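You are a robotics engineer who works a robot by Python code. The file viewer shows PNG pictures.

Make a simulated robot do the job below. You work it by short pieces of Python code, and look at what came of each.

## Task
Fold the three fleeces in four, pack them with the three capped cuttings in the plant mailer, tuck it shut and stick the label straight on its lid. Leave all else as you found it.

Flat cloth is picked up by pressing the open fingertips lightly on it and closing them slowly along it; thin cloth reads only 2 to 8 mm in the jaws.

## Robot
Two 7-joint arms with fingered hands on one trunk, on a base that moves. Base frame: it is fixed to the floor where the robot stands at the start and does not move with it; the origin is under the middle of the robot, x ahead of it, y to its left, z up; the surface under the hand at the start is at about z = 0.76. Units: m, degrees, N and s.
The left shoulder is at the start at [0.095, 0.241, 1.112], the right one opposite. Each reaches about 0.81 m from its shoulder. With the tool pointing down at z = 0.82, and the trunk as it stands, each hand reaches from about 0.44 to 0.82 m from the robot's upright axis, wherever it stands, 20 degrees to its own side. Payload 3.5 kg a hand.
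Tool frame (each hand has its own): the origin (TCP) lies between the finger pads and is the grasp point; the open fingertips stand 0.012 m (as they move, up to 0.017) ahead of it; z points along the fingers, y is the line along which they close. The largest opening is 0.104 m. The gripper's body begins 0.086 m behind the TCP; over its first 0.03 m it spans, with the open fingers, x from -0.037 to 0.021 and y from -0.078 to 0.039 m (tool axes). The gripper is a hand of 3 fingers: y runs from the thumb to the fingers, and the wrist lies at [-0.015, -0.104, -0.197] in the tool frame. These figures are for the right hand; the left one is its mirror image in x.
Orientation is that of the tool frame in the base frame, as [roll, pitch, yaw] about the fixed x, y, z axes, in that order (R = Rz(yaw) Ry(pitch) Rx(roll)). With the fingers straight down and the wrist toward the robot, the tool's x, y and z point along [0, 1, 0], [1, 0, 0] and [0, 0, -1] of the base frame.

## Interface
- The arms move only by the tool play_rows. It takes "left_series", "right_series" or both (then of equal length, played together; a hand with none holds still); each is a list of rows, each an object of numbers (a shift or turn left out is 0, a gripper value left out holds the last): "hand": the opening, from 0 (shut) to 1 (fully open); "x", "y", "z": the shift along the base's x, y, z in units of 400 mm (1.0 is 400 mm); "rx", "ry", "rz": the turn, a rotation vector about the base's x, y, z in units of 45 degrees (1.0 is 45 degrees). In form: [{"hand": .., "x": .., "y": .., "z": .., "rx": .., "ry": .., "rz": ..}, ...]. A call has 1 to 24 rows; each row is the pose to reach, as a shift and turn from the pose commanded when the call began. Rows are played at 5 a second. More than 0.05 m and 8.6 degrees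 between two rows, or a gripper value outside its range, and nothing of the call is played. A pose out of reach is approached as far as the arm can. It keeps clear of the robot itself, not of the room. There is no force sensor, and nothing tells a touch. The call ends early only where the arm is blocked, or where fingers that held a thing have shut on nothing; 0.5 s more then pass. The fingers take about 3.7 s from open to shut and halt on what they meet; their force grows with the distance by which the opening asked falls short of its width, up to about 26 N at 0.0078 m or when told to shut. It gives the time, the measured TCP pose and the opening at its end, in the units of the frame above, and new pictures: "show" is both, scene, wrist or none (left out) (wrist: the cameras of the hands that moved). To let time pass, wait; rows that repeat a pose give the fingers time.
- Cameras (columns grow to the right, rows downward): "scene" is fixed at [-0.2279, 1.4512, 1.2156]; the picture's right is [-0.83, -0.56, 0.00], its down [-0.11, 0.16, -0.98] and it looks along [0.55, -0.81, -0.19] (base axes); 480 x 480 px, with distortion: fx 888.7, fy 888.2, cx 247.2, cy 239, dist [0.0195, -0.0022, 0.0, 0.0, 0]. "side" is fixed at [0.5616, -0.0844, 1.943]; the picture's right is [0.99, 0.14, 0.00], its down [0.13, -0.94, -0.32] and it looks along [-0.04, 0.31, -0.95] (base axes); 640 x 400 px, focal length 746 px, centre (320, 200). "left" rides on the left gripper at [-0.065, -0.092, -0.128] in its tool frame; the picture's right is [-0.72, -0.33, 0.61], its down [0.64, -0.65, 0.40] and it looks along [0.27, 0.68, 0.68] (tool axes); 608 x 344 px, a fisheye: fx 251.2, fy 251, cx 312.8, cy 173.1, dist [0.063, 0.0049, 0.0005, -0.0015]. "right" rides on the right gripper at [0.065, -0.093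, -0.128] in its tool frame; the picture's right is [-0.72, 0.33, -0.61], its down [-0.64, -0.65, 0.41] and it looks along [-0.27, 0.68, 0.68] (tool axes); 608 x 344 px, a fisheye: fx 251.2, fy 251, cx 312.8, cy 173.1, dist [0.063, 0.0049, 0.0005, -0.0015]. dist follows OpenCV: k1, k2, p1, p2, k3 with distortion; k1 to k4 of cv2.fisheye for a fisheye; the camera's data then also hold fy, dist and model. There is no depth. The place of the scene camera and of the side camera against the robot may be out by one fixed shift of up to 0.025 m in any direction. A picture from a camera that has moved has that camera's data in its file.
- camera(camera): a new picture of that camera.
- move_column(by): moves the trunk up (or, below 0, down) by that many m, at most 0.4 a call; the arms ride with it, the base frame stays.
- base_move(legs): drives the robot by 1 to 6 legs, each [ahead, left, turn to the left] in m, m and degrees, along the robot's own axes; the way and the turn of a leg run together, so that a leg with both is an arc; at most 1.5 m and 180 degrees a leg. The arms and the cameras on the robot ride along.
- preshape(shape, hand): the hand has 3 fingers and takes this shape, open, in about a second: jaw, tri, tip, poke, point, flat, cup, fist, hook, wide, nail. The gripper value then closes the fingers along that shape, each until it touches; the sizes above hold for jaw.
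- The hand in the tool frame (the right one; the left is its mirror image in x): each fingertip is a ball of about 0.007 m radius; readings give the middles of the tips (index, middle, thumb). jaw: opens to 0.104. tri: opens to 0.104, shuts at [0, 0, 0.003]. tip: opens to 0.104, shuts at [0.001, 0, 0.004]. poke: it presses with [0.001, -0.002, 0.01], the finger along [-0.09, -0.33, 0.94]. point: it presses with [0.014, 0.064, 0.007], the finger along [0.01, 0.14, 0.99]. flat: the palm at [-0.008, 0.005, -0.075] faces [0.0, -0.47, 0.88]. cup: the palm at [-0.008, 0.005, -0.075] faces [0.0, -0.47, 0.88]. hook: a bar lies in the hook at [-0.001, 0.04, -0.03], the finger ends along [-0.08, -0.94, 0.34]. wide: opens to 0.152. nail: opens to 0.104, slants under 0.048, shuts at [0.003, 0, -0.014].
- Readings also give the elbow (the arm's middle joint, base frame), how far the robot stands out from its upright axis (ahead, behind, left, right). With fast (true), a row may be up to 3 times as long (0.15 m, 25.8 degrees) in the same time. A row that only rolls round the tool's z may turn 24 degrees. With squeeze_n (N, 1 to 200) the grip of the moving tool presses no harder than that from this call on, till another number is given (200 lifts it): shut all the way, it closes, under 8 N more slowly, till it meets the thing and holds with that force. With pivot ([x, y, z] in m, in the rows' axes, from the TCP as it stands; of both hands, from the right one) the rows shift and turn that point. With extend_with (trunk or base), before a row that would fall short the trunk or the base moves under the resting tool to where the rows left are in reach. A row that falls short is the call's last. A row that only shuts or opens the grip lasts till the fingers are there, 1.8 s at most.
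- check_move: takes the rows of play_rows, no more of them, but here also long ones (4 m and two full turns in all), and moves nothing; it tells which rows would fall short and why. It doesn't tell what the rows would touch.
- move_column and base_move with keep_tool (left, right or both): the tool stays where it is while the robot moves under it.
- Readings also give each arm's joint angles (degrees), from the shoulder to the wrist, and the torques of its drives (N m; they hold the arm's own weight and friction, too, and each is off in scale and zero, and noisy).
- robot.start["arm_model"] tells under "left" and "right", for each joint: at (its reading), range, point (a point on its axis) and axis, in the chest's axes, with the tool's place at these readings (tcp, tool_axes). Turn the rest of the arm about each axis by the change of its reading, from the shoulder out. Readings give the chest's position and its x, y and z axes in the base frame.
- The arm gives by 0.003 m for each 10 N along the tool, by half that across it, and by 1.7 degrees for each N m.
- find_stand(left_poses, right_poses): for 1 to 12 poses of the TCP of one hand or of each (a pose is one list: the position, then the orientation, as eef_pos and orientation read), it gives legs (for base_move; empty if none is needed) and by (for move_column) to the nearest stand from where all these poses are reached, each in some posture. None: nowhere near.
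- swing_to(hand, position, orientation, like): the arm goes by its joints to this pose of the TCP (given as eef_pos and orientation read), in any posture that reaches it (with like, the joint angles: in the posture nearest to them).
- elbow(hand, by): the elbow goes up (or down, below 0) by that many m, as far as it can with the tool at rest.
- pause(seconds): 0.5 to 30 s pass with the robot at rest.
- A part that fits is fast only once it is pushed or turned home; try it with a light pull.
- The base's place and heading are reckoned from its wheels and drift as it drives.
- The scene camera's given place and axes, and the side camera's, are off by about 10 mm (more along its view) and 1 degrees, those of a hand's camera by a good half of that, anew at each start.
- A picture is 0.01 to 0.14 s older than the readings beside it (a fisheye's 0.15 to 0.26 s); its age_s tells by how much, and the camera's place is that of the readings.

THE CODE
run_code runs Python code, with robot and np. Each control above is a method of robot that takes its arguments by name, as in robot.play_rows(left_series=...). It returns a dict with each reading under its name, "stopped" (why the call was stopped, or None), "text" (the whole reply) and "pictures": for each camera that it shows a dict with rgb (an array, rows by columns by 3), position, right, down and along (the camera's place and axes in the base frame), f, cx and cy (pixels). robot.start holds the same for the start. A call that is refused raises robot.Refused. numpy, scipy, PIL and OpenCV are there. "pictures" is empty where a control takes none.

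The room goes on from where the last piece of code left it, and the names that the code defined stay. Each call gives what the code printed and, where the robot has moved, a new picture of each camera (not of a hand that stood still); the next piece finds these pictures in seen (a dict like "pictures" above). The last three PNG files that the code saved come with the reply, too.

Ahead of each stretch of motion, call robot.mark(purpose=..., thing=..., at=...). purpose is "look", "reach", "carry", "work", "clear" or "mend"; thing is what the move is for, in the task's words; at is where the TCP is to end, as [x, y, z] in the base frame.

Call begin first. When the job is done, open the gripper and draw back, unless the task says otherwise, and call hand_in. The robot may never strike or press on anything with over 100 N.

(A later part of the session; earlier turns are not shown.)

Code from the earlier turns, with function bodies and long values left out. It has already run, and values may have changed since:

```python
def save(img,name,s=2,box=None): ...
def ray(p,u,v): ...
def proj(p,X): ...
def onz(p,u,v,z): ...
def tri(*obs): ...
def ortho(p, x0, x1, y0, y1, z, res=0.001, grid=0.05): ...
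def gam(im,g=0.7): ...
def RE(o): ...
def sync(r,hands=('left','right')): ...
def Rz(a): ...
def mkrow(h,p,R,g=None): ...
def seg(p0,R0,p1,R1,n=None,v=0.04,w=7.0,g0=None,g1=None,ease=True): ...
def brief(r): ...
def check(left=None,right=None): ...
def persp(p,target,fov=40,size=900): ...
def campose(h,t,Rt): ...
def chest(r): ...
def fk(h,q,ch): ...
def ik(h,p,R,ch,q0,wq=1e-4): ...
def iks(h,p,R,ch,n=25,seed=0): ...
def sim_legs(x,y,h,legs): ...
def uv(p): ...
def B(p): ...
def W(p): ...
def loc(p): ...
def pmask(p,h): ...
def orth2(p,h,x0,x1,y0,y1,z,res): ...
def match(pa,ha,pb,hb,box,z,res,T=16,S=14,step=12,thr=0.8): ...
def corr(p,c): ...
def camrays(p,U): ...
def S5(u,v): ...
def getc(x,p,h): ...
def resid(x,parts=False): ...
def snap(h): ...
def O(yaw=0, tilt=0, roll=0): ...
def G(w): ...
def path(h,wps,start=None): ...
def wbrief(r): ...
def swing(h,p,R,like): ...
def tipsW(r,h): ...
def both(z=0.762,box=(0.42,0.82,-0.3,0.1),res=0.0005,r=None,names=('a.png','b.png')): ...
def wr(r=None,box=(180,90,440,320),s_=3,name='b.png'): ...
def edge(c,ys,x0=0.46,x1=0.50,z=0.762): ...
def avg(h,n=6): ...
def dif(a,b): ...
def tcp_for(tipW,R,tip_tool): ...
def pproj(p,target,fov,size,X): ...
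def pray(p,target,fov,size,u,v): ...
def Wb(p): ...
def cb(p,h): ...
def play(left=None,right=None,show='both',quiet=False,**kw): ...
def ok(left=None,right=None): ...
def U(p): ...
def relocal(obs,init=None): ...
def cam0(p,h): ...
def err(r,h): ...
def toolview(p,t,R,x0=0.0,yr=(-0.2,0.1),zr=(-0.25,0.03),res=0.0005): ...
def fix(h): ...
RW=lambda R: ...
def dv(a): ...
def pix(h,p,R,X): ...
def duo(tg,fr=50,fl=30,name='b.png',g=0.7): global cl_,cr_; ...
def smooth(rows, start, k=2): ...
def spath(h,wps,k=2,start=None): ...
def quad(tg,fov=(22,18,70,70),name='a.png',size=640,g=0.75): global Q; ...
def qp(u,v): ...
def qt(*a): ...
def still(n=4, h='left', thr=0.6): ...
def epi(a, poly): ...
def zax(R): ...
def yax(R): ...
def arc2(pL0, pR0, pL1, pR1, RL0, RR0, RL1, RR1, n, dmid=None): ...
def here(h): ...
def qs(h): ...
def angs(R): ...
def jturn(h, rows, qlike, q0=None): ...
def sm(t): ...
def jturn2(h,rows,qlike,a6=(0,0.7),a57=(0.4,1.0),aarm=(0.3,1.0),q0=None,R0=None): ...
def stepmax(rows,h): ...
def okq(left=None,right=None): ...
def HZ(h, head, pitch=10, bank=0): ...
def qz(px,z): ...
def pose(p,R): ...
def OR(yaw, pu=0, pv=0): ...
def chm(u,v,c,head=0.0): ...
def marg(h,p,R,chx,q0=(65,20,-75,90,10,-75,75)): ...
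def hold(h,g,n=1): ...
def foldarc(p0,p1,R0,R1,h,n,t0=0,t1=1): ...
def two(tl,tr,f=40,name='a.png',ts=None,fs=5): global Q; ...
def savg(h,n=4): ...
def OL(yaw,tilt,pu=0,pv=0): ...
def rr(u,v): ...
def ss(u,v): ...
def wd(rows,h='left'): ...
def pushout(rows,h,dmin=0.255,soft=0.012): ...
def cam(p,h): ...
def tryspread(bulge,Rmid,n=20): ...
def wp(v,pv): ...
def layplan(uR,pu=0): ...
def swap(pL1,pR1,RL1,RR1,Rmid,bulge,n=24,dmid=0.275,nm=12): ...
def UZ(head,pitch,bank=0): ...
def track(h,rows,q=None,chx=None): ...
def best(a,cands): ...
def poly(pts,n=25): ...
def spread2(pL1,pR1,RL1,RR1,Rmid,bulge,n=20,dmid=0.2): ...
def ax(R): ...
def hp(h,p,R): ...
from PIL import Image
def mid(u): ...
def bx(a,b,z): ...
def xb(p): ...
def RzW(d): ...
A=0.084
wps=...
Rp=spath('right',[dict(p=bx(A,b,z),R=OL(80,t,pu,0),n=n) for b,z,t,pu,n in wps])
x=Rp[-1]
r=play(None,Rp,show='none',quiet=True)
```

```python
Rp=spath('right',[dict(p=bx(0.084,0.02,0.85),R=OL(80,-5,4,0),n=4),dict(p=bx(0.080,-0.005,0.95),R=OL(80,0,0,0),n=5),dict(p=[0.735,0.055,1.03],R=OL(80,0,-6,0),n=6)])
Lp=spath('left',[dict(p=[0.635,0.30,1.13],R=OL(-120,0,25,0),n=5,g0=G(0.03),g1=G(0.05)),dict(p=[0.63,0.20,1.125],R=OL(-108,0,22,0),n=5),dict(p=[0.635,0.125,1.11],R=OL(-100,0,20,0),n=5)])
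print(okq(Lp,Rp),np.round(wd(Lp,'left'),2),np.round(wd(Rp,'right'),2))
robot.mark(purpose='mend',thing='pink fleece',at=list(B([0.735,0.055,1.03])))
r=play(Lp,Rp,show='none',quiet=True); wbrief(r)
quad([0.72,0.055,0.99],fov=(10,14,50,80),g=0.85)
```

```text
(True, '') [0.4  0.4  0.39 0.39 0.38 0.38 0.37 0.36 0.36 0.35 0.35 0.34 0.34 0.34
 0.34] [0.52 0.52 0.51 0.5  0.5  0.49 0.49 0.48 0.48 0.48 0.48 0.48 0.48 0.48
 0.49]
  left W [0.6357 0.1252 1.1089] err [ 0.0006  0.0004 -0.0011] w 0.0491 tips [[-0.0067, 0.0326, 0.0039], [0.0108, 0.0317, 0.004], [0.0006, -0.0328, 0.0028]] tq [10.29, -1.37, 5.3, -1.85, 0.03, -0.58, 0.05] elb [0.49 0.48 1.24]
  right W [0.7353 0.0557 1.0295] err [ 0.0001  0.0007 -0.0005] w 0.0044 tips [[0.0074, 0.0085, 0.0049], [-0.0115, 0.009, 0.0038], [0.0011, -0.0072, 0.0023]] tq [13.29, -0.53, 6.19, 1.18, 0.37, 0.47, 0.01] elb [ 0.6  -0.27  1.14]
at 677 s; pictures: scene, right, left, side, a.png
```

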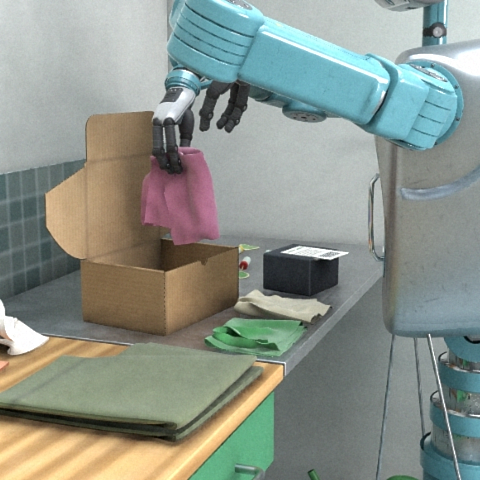

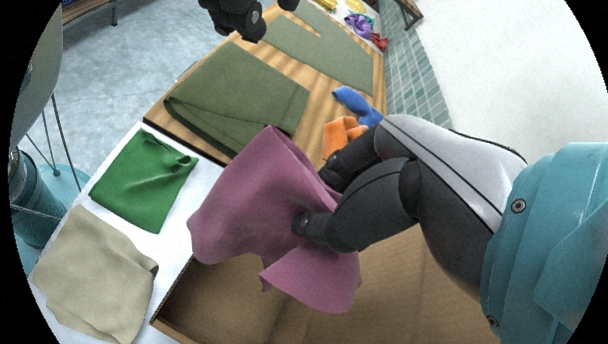

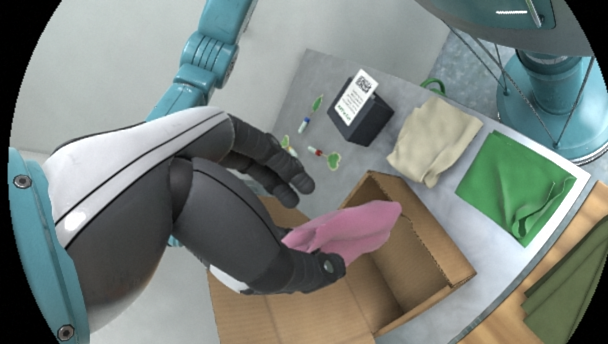

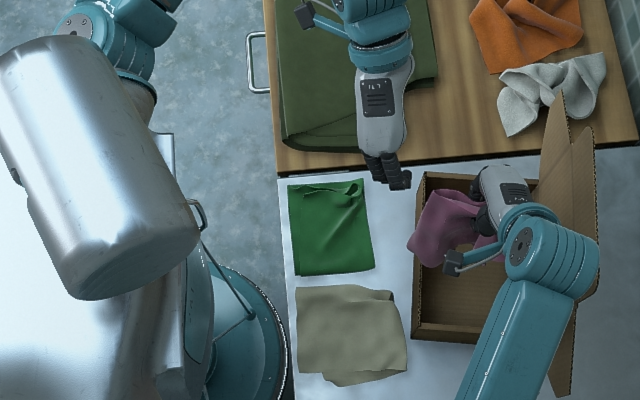

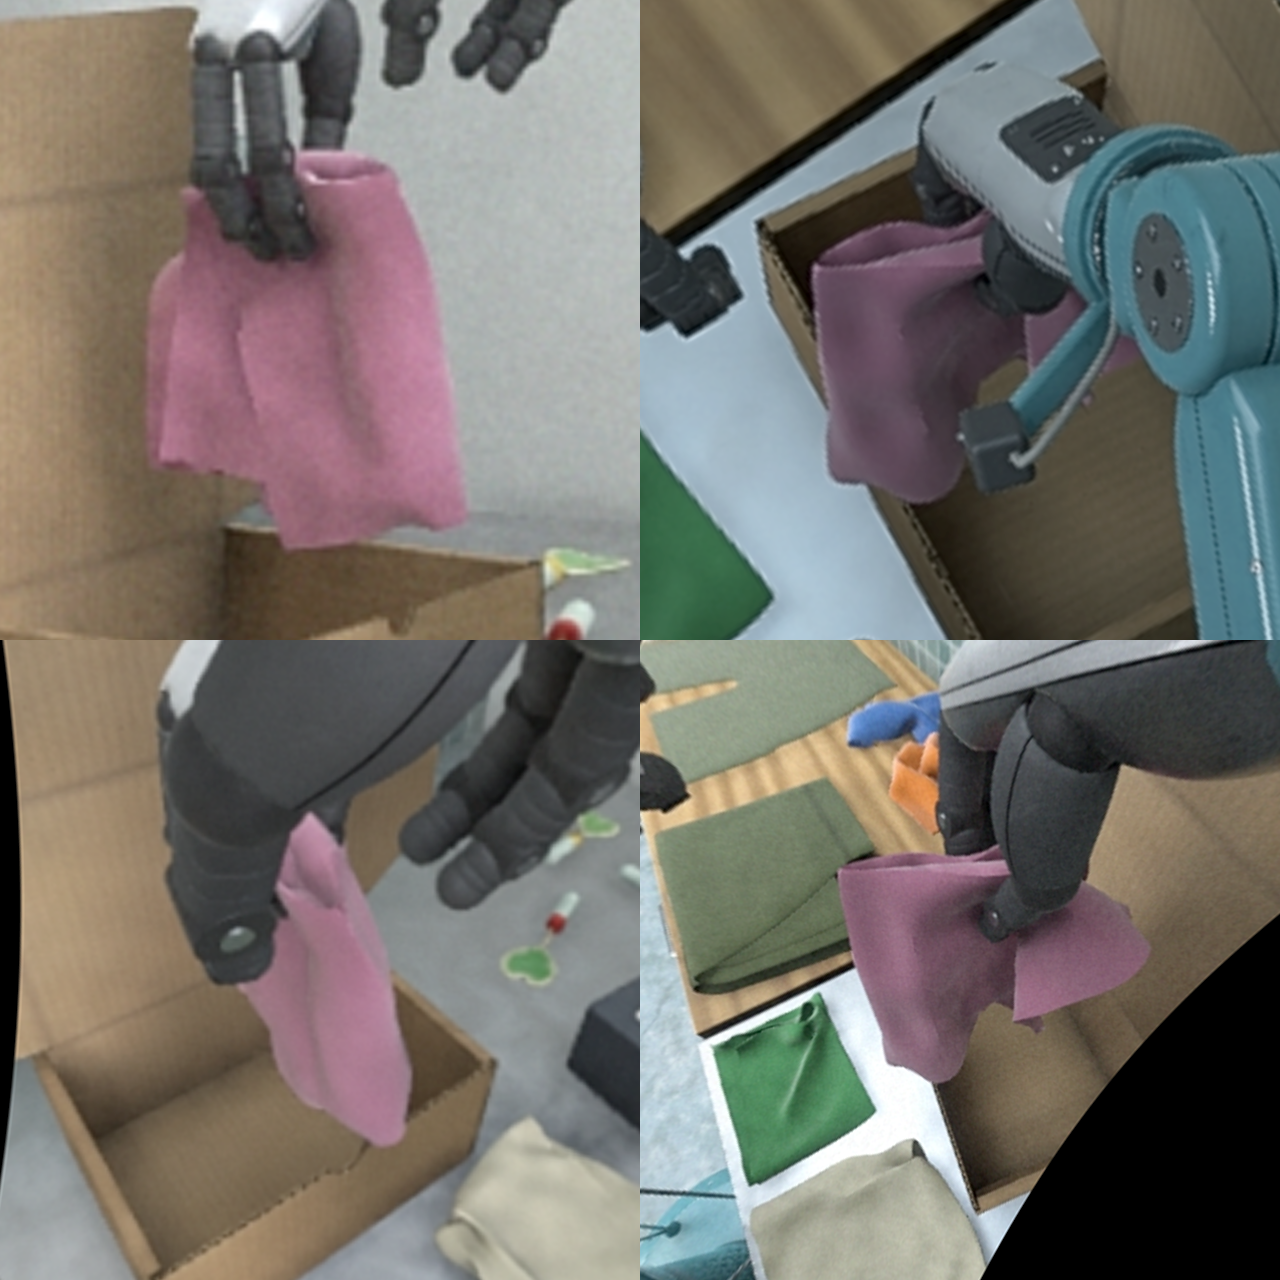

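```python
ap,e=qt((838,872),(815,265),(397,178),(343,912)); print(ap,e)
print('Tedge',qt((1000,872),(980,258)),'B loop',qt((890,222),(900,853)))
print('flap corner',qt((1017,1020),(1030,370)),'small',qt((1038,1030),(1088,403)))
print('B1 corner',qt((288,548),(275,1062)),'spine bottom',qt((465,522),(392,1142),(935,1082),(925,502)))
Rn=OL(-100,0,18,0); A_=ax(Rn)
```

```text
[0.6769 0.0838 1.0562] [0.0017, 0.001, 0.0044, 0.0026]
Tedge (array([0.727, 0.045, 1.066]), [0.0043, 0.0043]) B loop (array([0.7077, 0.0827, 1.0535]), [0.0014, 0.0014])
flap corner (array([0.7316, 0.0189, 0.9775]), [0.0063, 0.0063]) small (array([0.7477, 0.0072, 0.9503]), [0.0001, 0.0001])
B1 corner (array([0.7409, 0.0606, 0.894 ]), [0.0085, 0.0085]) spine bottom (array([0.6748, 0.0314, 0.8906]), [0.016, 0.0193, 0.0093, 0.0072])
at 677 s; pictures: none, as the robot has not moved
```

```python
for s_ in ((160,465),(192,470),(150,290),(186,187),(262,482)):
    for r_ in ((1017,1020),(1150,945),(1038,1030),(1130,908)):
        p,e=qt(s_,r_)
        if e[0]<0.008: print(s_,r_,p,e)
cr=savg('right',4); cs=savg('side',4); cc=savg('scene',4)
im=np.hstack([persp(cr,[0.76,0.03,0.98],55,800),persp(cs,[0.76,0.03,0.98],9,800)])
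Image.fromarray(gam(im,0.7).astype(np.uint8)).save('a.png')
```

```text
(150, 290) (1150, 945) [0.8215 0.009  0.9899] [0.0024, 0.0024]
(150, 290) (1130, 908) [0.8164 0.0291 0.9968] [0.0037, 0.0037]
(186, 187) (1130, 908) [0.7953 0.0194 1.0355] [0.0062, 0.0062]
(262, 482) (1017, 1020) [0.7559 0.0299 0.9118] [0.0028, 0.0028]
(262, 482) (1038, 1030) [0.764  0.0159 0.9093] [0.0013, 0.0013]
at 677 s; pictures: a.png
```

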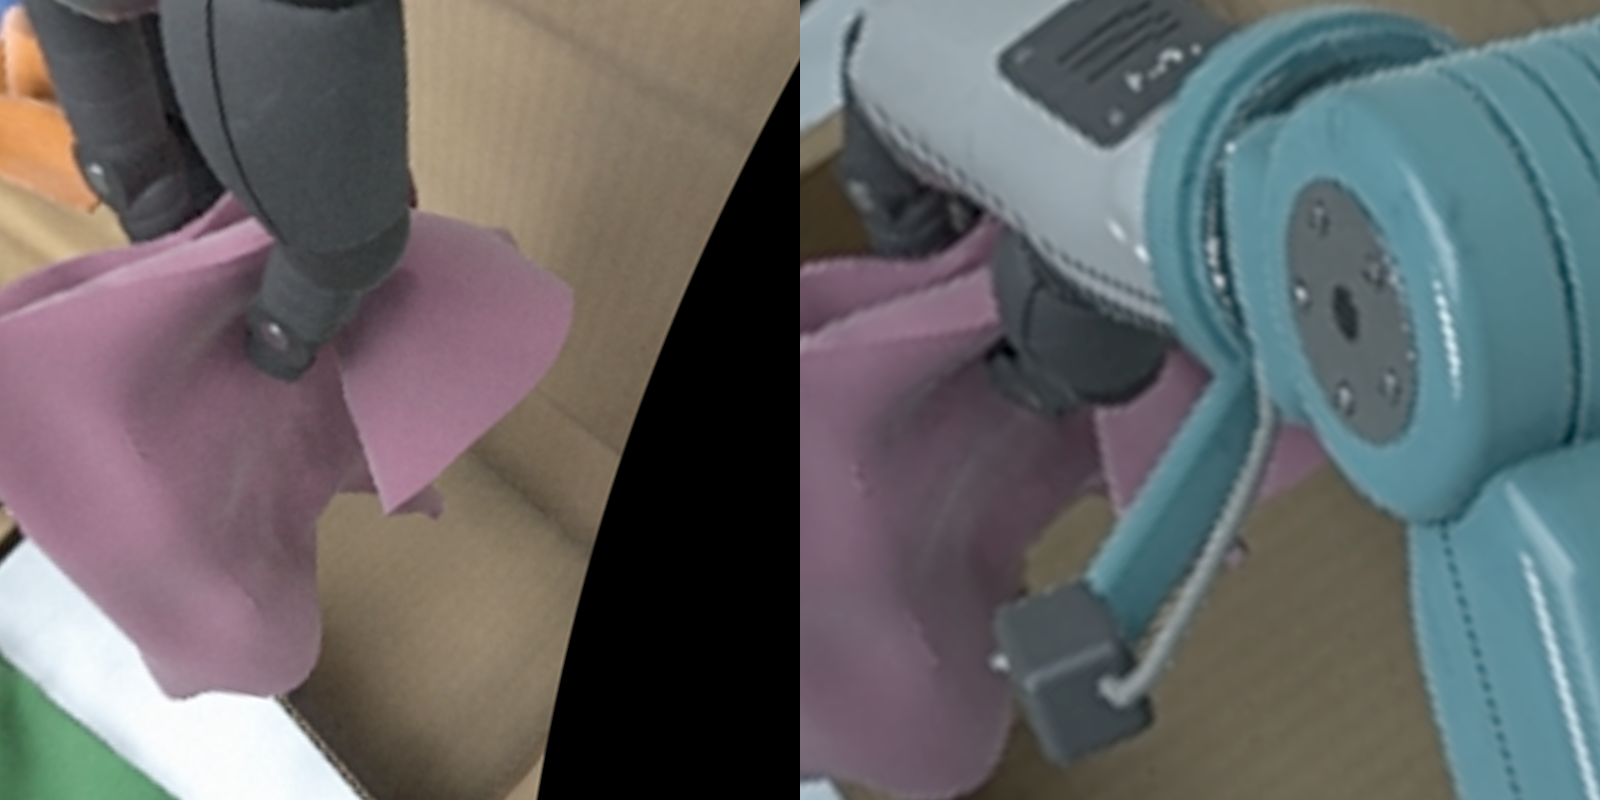

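```python
Rn=RzW(-16)*OL(-90,0,24,0); zn=ax(Rn)[2]; print(ax(Rn).round(2))
pn=np.array([0.6875,0.0785,1.038])
Lp=spath('left',[dict(p=list(pn-0.045*zn),R=Rn,n=4,g0=G(0.05),g1=G(0.04)),dict(p=list(pn),R=Rn,n=5)])
print(okq(Lp,None))
robot.mark(purpose='reach',thing='pink fleece',at=list(B(pn)))
r=play(Lp,None,show='none',quiet=True); wbrief(r); print(tipsW(r,'left'))
quad([0.70,0.07,1.04],fov=(7,10,45,70),g=0.85)
```

```text
[[ 0.88 -0.25  0.41]
 [-0.28 -0.96  0.  ]
 [ 0.39 -0.11 -0.91]]
(True, '')
  left W [0.6884 0.079  1.0369] err [ 0.0007  0.0007 -0.0011] w 0.0387 tips [[-0.0065, 0.0272, 0.0039], [0.0106, 0.0285, 0.0037], [0.0005, -0.0284, 0.0034]] tq [12.4, -1.0, 5.75, -0.61, 0.07, -0.6, 0.11] elb [0.53 0.45 1.2 ]
  right W [0.7354 0.0554 1.0289] err [ 0.0003  0.0005 -0.0011] w 0.0044 tips [[0.0074, 0.0085, 0.0049], [-0.0115, 0.009, 0.0038], [0.0011, -0.0072, 0.0023]] tq [13.91, -0.25, 5.87, 1.14, 0.37, 0.36, 0.06] elb [ 0.6  -0.27  1.14]
[[0.6766 0.0541 1.0307]
 [0.6912 0.0485 1.0378]
 [0.698  0.1058 1.034 ]]
at 680 s; pictures: scene, left, side, a.png
```

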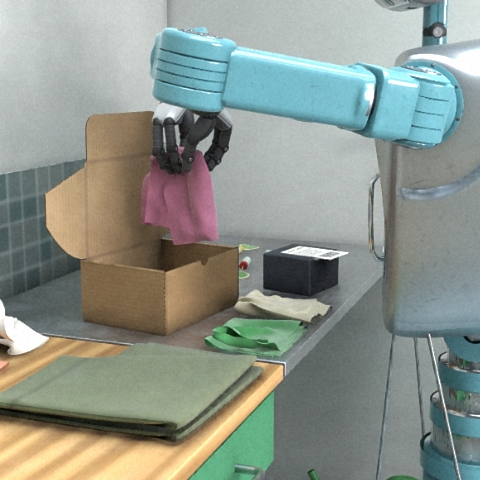

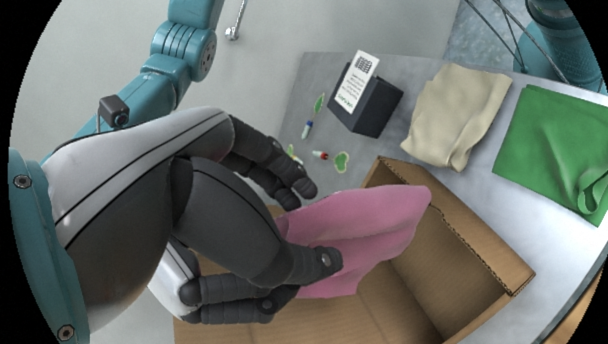

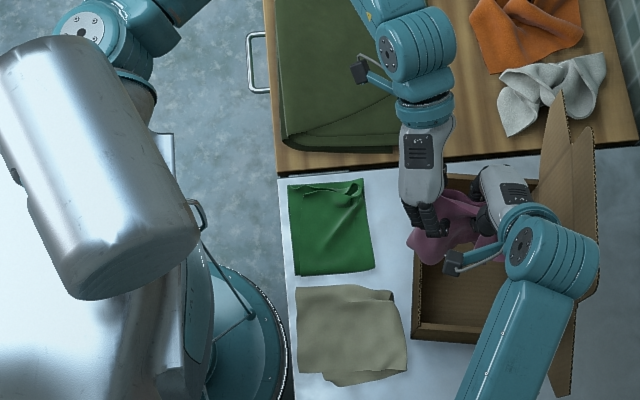

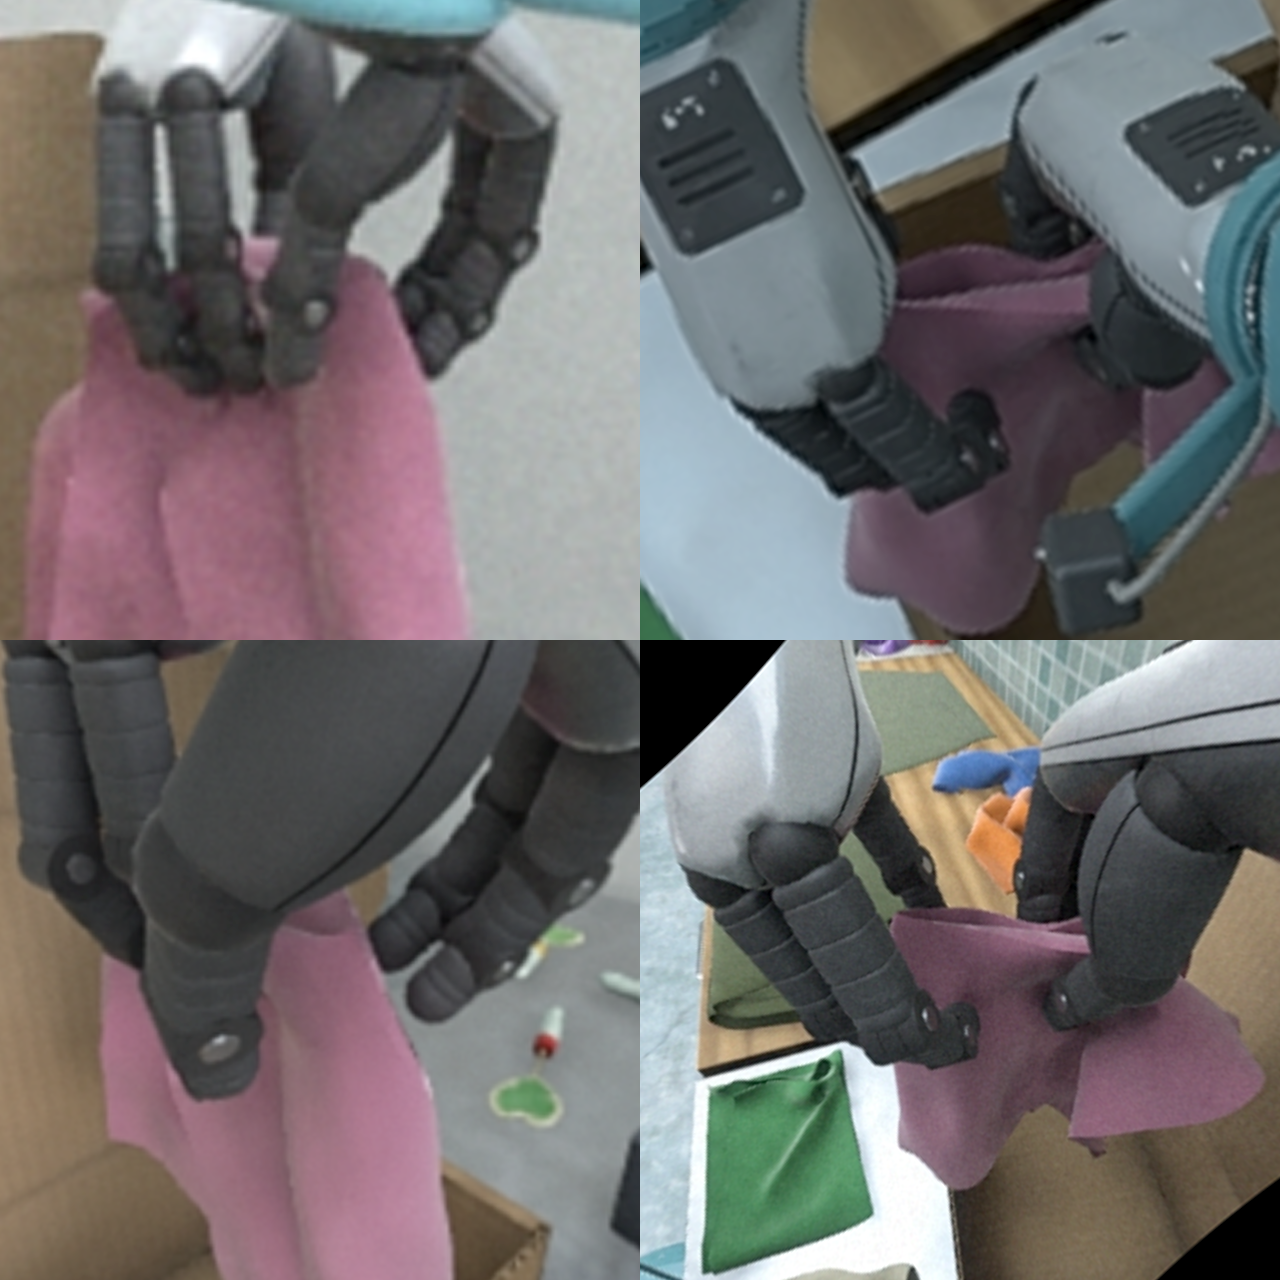

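```python
Lp=path('left',[dict(p=list(pn),R=Rn,n=5,g0=G(0.04),g1=G(0.012)),dict(p=list(pn),R=Rn,n=2,g0=0.0,g1=0.0)])
robot.mark(purpose='work',thing='pink fleece',at=list(B(pn)))
r=play(Lp,None,show='none',quiet=True,squeeze_n=15); wbrief(r)
quad([0.72,0.06,1.0],fov=(9,12,60,80),g=0.85)
```

```text
left W [0.6881 0.079  1.0371] err [ 0.0005  0.0006 -0.0009] w 0.0125 tips [[-0.006, 0.0091, 0.0024], [0.0113, 0.011, 0.0025], [-0.0019, -0.0051, 0.0003]] tq [12.73, -0.63, 5.91, -1.05, 0.11, -0.46, 0.04] elb [0.53 0.45 1.2 ]
  right W [0.7354 0.0555 1.029 ] err [ 0.0003  0.0006 -0.001 ] w 0.0044 tips [[0.0074, 0.0085, 0.0049], [-0.0115, 0.009, 0.0038], [0.0011, -0.0072, 0.0023]] tq [13.39, -0.23, 6.23, 1.1, 0.4, 0.32, 0.03] elb [ 0.6  -0.27  1.14]
at 683 s; pictures: scene, left, side, a.png
```

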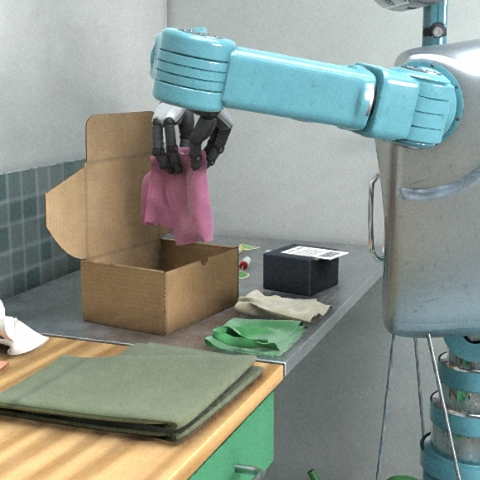

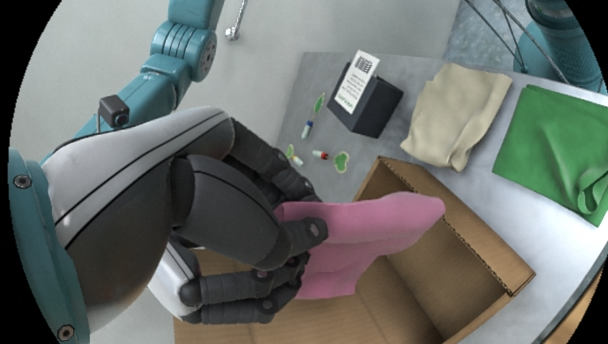

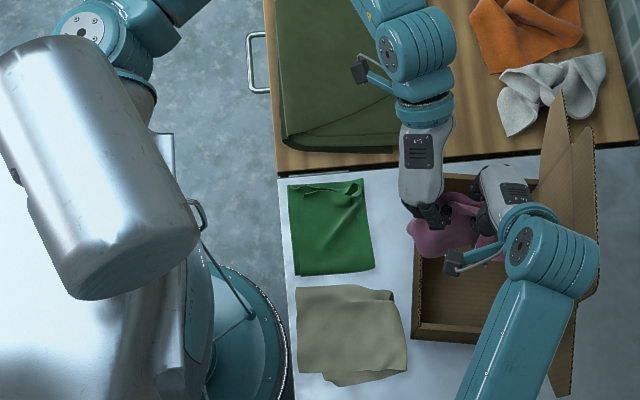

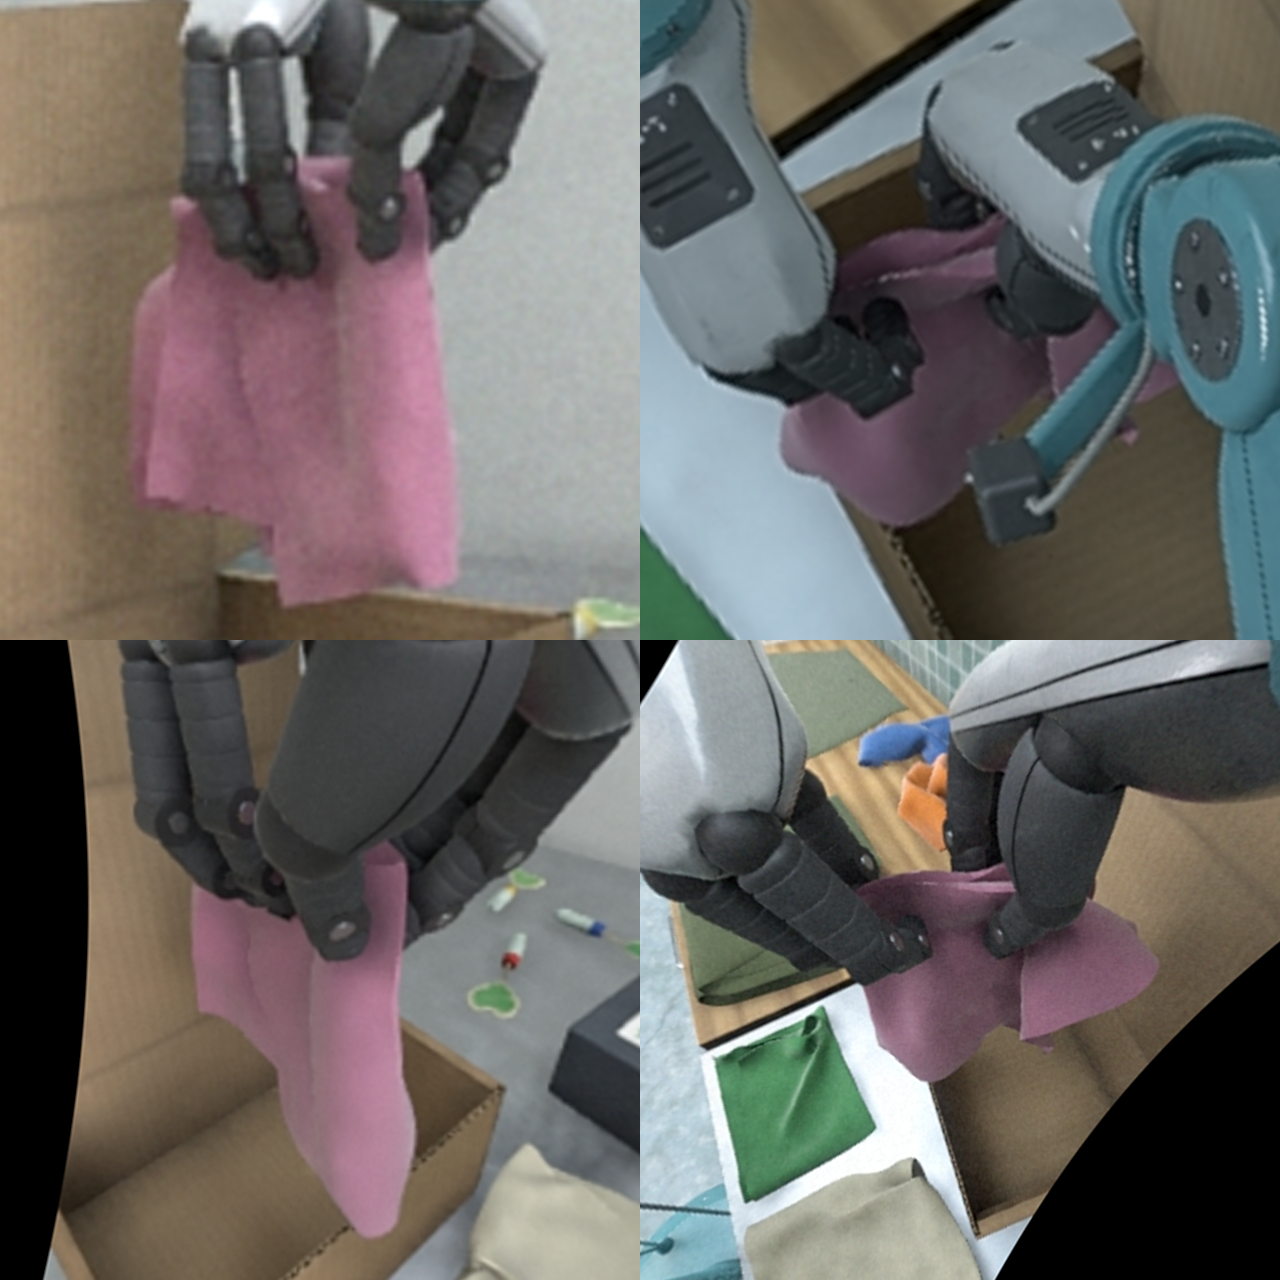

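```python
pr0=here('right'); d=np.array([0.905,-0.425,0.0])
pr1=pr0+0.029*d
Rr1=OL(68,0,-4,0)
Rp=path('right',[dict(p=list(pr0),R=OL(77,0,-6,0),n=2,g0=0.0,g1=0.0),dict(p=list(pr1),R=Rr1,n=8,g0=0.0,g1=0.0)])
print(okq(None,Rp))
robot.mark(purpose='work',thing='pink fleece',at=list(B(pr1)))
r=play(None,Rp,show='none',quiet=True,squeeze_n=1); wbrief(r)
quad([0.73,0.05,1.0],fov=(9,12,60,80),g=0.85)
```

```text
(True, '')
  left W [0.6884 0.0789 1.0369] err [ 0.0008  0.0006 -0.0011] w 0.0087 tips [[-0.0047, 0.0085, 0.0025], [0.0111, 0.0104, 0.0028], [-0.0015, -0.0062, 0.0006]] tq [12.17, -1.07, 5.77, -0.96, 0.3, -0.41, 0.08] elb [0.53 0.45 1.2 ]
  right W [0.761  0.0426 1.029 ] err [-0.0002 -0.0002 -0.001 ] w 0.0018 tips [[0.0058, 0.0085, 0.0051], [-0.0108, 0.0081, 0.0038], [0.0015, -0.0094, 0.0028]] tq [13.47, 0.56, 6.11, 0.99, -0.05, 0.56, 0.02] elb [ 0.6  -0.28  1.15]
at 687 s; pictures: scene, right, side, a.png
```

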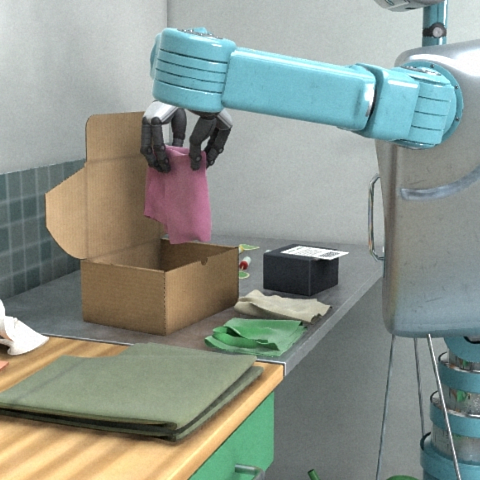

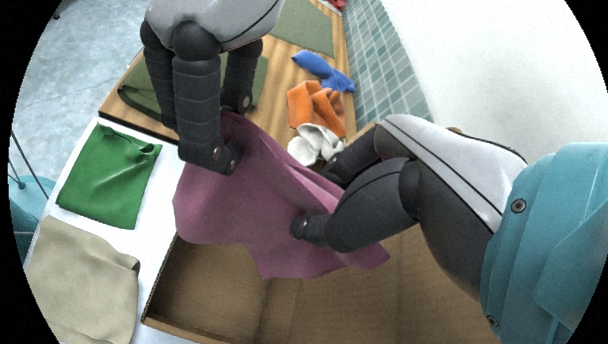

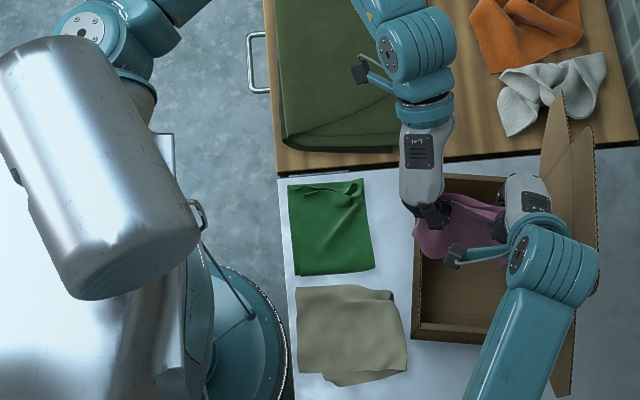

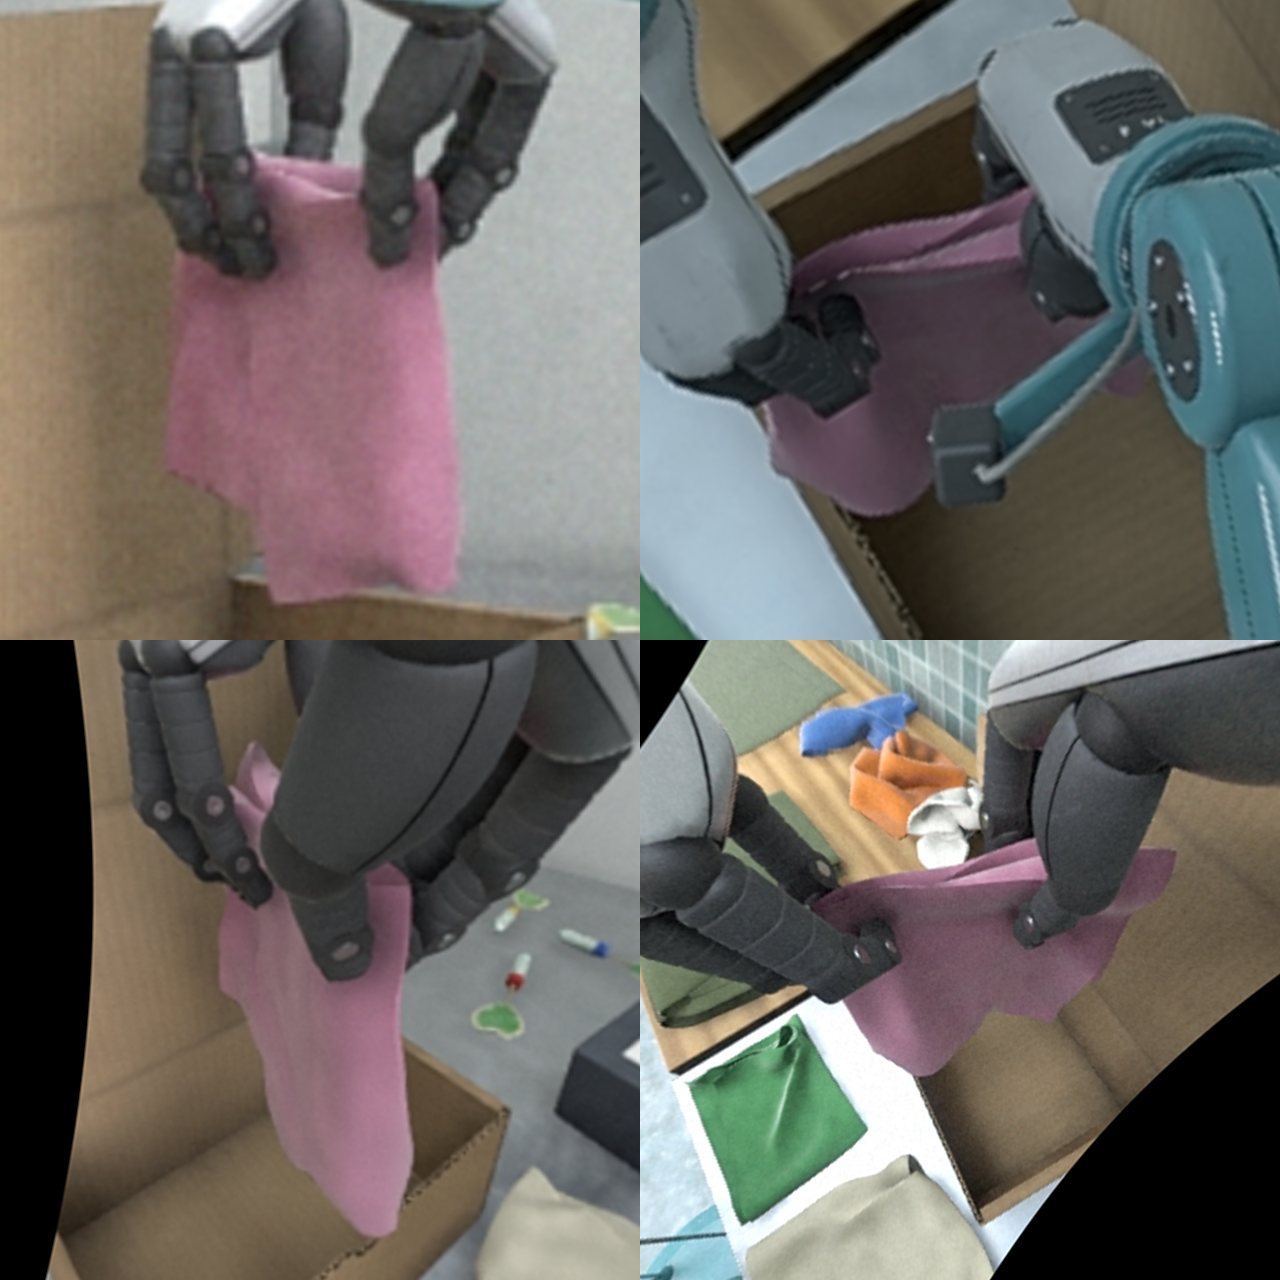

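```python
print('Tcorner',qt((170,468),(1057,1020)),qt((170,468),(1100,975)),qt((170,468),(222,990)))
print('B1corner',qt((275,603),(300,1165)),qt((275,603),(280,1140)))
print('notch',qt((252,515),(988,1012)))
print('Ttop',qt((1175,850),(252,742)),'Btop',qt((233,785),(205,175)))
print('spine bottom',qt((458,580),(385,1235)),qt((432,592),(925,1075),(890,512)))
cr=savg('right',4); cl=savg('left',4); cc=savg('scene',6)
im=np.hstack([persp(cc,[0.73,0.05,0.98],8.5,800),persp(cr,[0.76,0.04,0.98],70,800)])
Image.fromarray(gam(im,0.9).astype(np.uint8)).save('a.png')
```

```text
Tcorner (array([0.7971, 0.012 , 0.9247]), [0.016, 0.016]) (array([0.8197, 0.0086, 0.9323]), [0.0052, 0.0052]) (array([0.8056, 0.0369, 0.9382]), [0.0054, 0.0054])
B1corner (array([0.7327, 0.0709, 0.8914]), [0.0061, 0.0061]) (array([0.7433, 0.0644, 0.8912]), [0.0009, 0.0009])
notch (array([0.755 , 0.0435, 0.9184]), [0.0067, 0.0067])
Ttop (array([0.8029, 0.0085, 1.0679]), [0.0012, 0.0012]) Btop (array([0.7867, 0.0365, 1.055 ]), [0.0032, 0.0032])
spine bottom (array([0.6645, 0.0815, 0.9099]), [0.0049, 0.0049]) (array([0.6886, 0.0376, 0.8949]), [0.0005, 0.0009, 0.0009])
at 688 s; pictures: a.png
```

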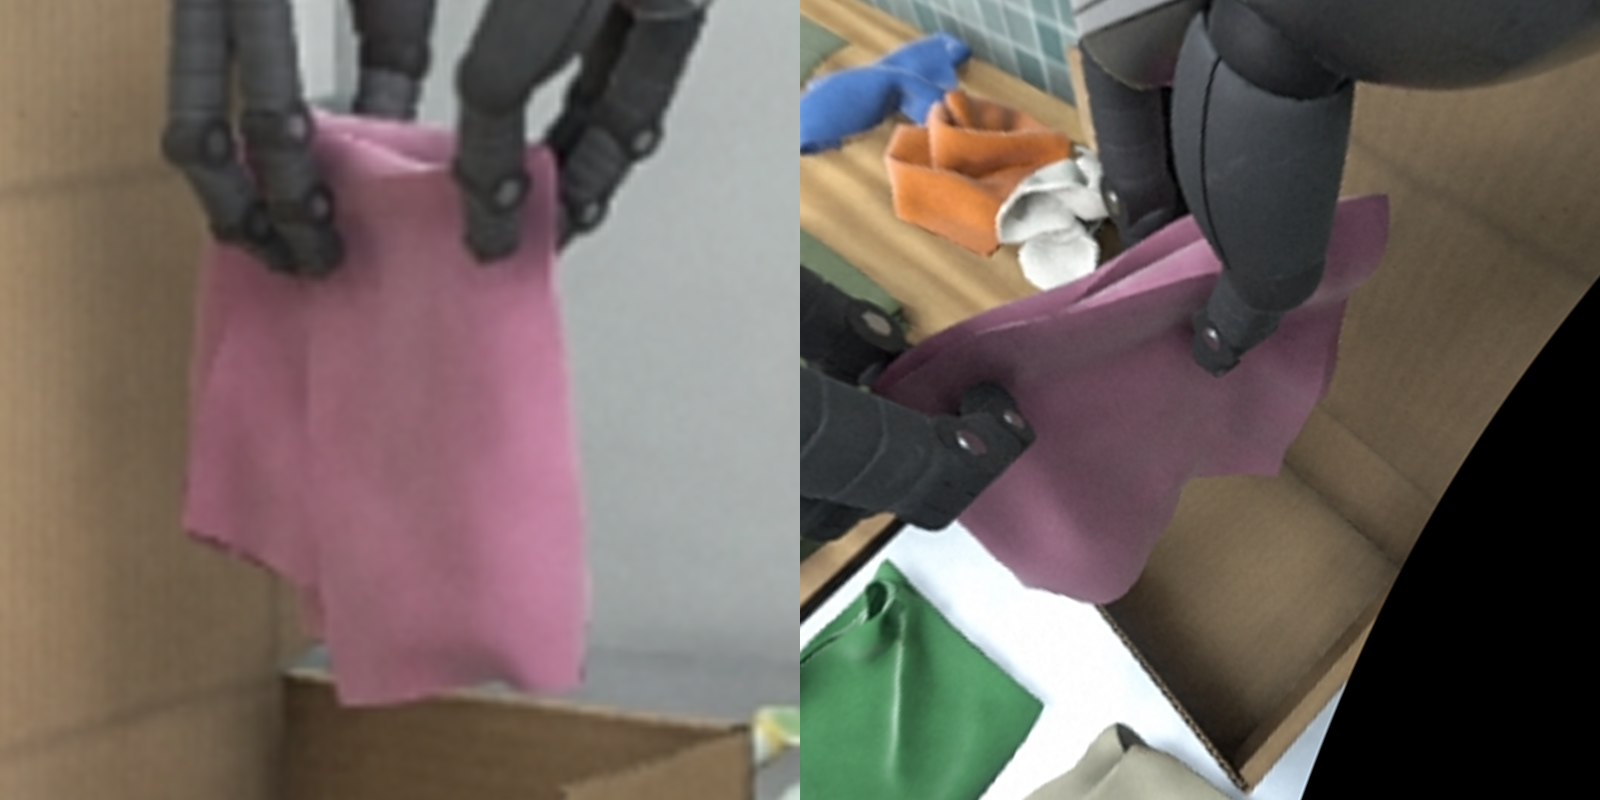

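```python
robot.mark(purpose='mend',thing='pink fleece',at=list(B([0.915,-0.27,0.79])))
r=play(None,hold('right',0.0,1),show='none',quiet=True,squeeze_n=15)
Lp=spath('left',[dict(p=list(pn),R=Rn,n=3,g0=G(0.012),g1=G(0.03)),dict(p=list(pn-0.05*zn),R=Rn,n=3,g0=G(0.03),g1=G(0.04)),dict(p=[0.62,0.16,1.06],R=OL(-95,0,10,0),n=7,g0=G(0.04),g1=G(0.055)),dict(p=[0.60,0.17,1.0],R=O(-90,0),n=7)],k=1)
Rp=spath('right',[dict(p=list(pr1),R=Rr1,n=4),dict(p=[0.758,0.03,1.04],R=OL(64,0,-2,0),n=2),dict(p=[0.745,-0.13,1.06],R=O(32,2),n=7),dict(p=[0.775,-0.27,1.0],R=O(0,5),n=7)],k=1)
print(okq(Lp,Rp),np.round(wd(Rp,'right'),2),np.round(wd(Lp,'left'),2))
```

```text
(True, '') [0.48 0.48 0.48 0.48 0.47 0.46 0.45 0.43 0.42 0.4  0.39 0.38 0.37 0.37
 0.36 0.36 0.36 0.36 0.36 0.36] [0.37 0.37 0.37 0.37 0.36 0.36 0.36 0.35 0.35 0.34 0.34 0.33 0.33 0.33
 0.33 0.32 0.32 0.32 0.32 0.32]
at 689 s; pictures: scene, side
```

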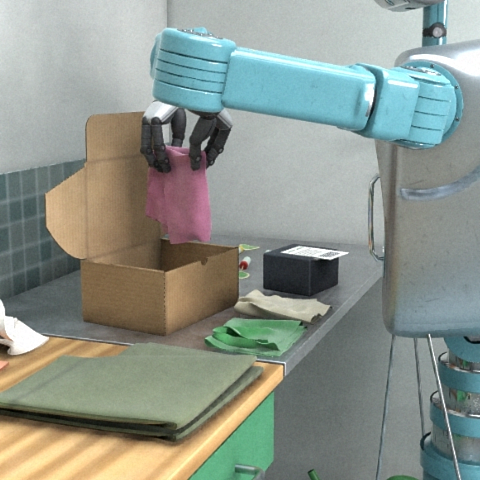

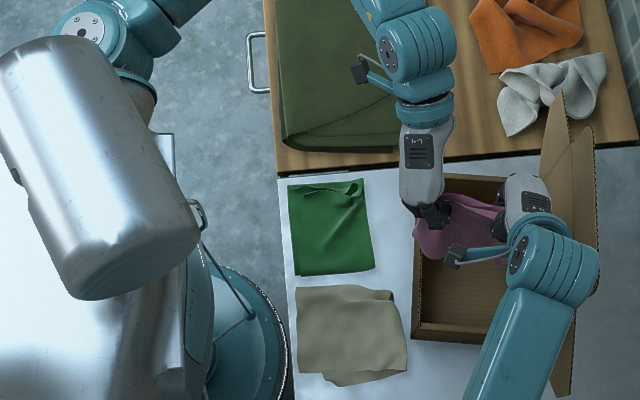

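```python
r=play(Lp,Rp,show='none',quiet=True); wbrief(r)
quad([0.79,-0.27,0.87],fov=(12,18,50,90),g=0.8)
```

```text
left W [0.601  0.1707 0.9992] err [ 0.0008  0.0009 -0.0008] w 0.0535 tips [[-0.0059, 0.0336, 0.0033], [0.0118, 0.0337, 0.0042], [0.0003, -0.0343, 0.0037]] tq [9.76, -0.94, 5.54, -0.84, 0.33, -0.36, 0.0] elb [0.47 0.51 1.18]
  right W [ 0.7749 -0.2706  0.9985] err [ 0.     -0.0006 -0.0015] w 0.0 tips [[0.0055, 0.0084, 0.0037], [-0.0124, 0.0071, 0.0036], [-0.0011, -0.007, 0.0016]] tq [10.22, 0.32, 6.5, 0.41, -0.33, 0.32, 0.13] elb [ 0.46 -0.48  1.14]
at 696 s; pictures: scene, right, left, side, a.png
```

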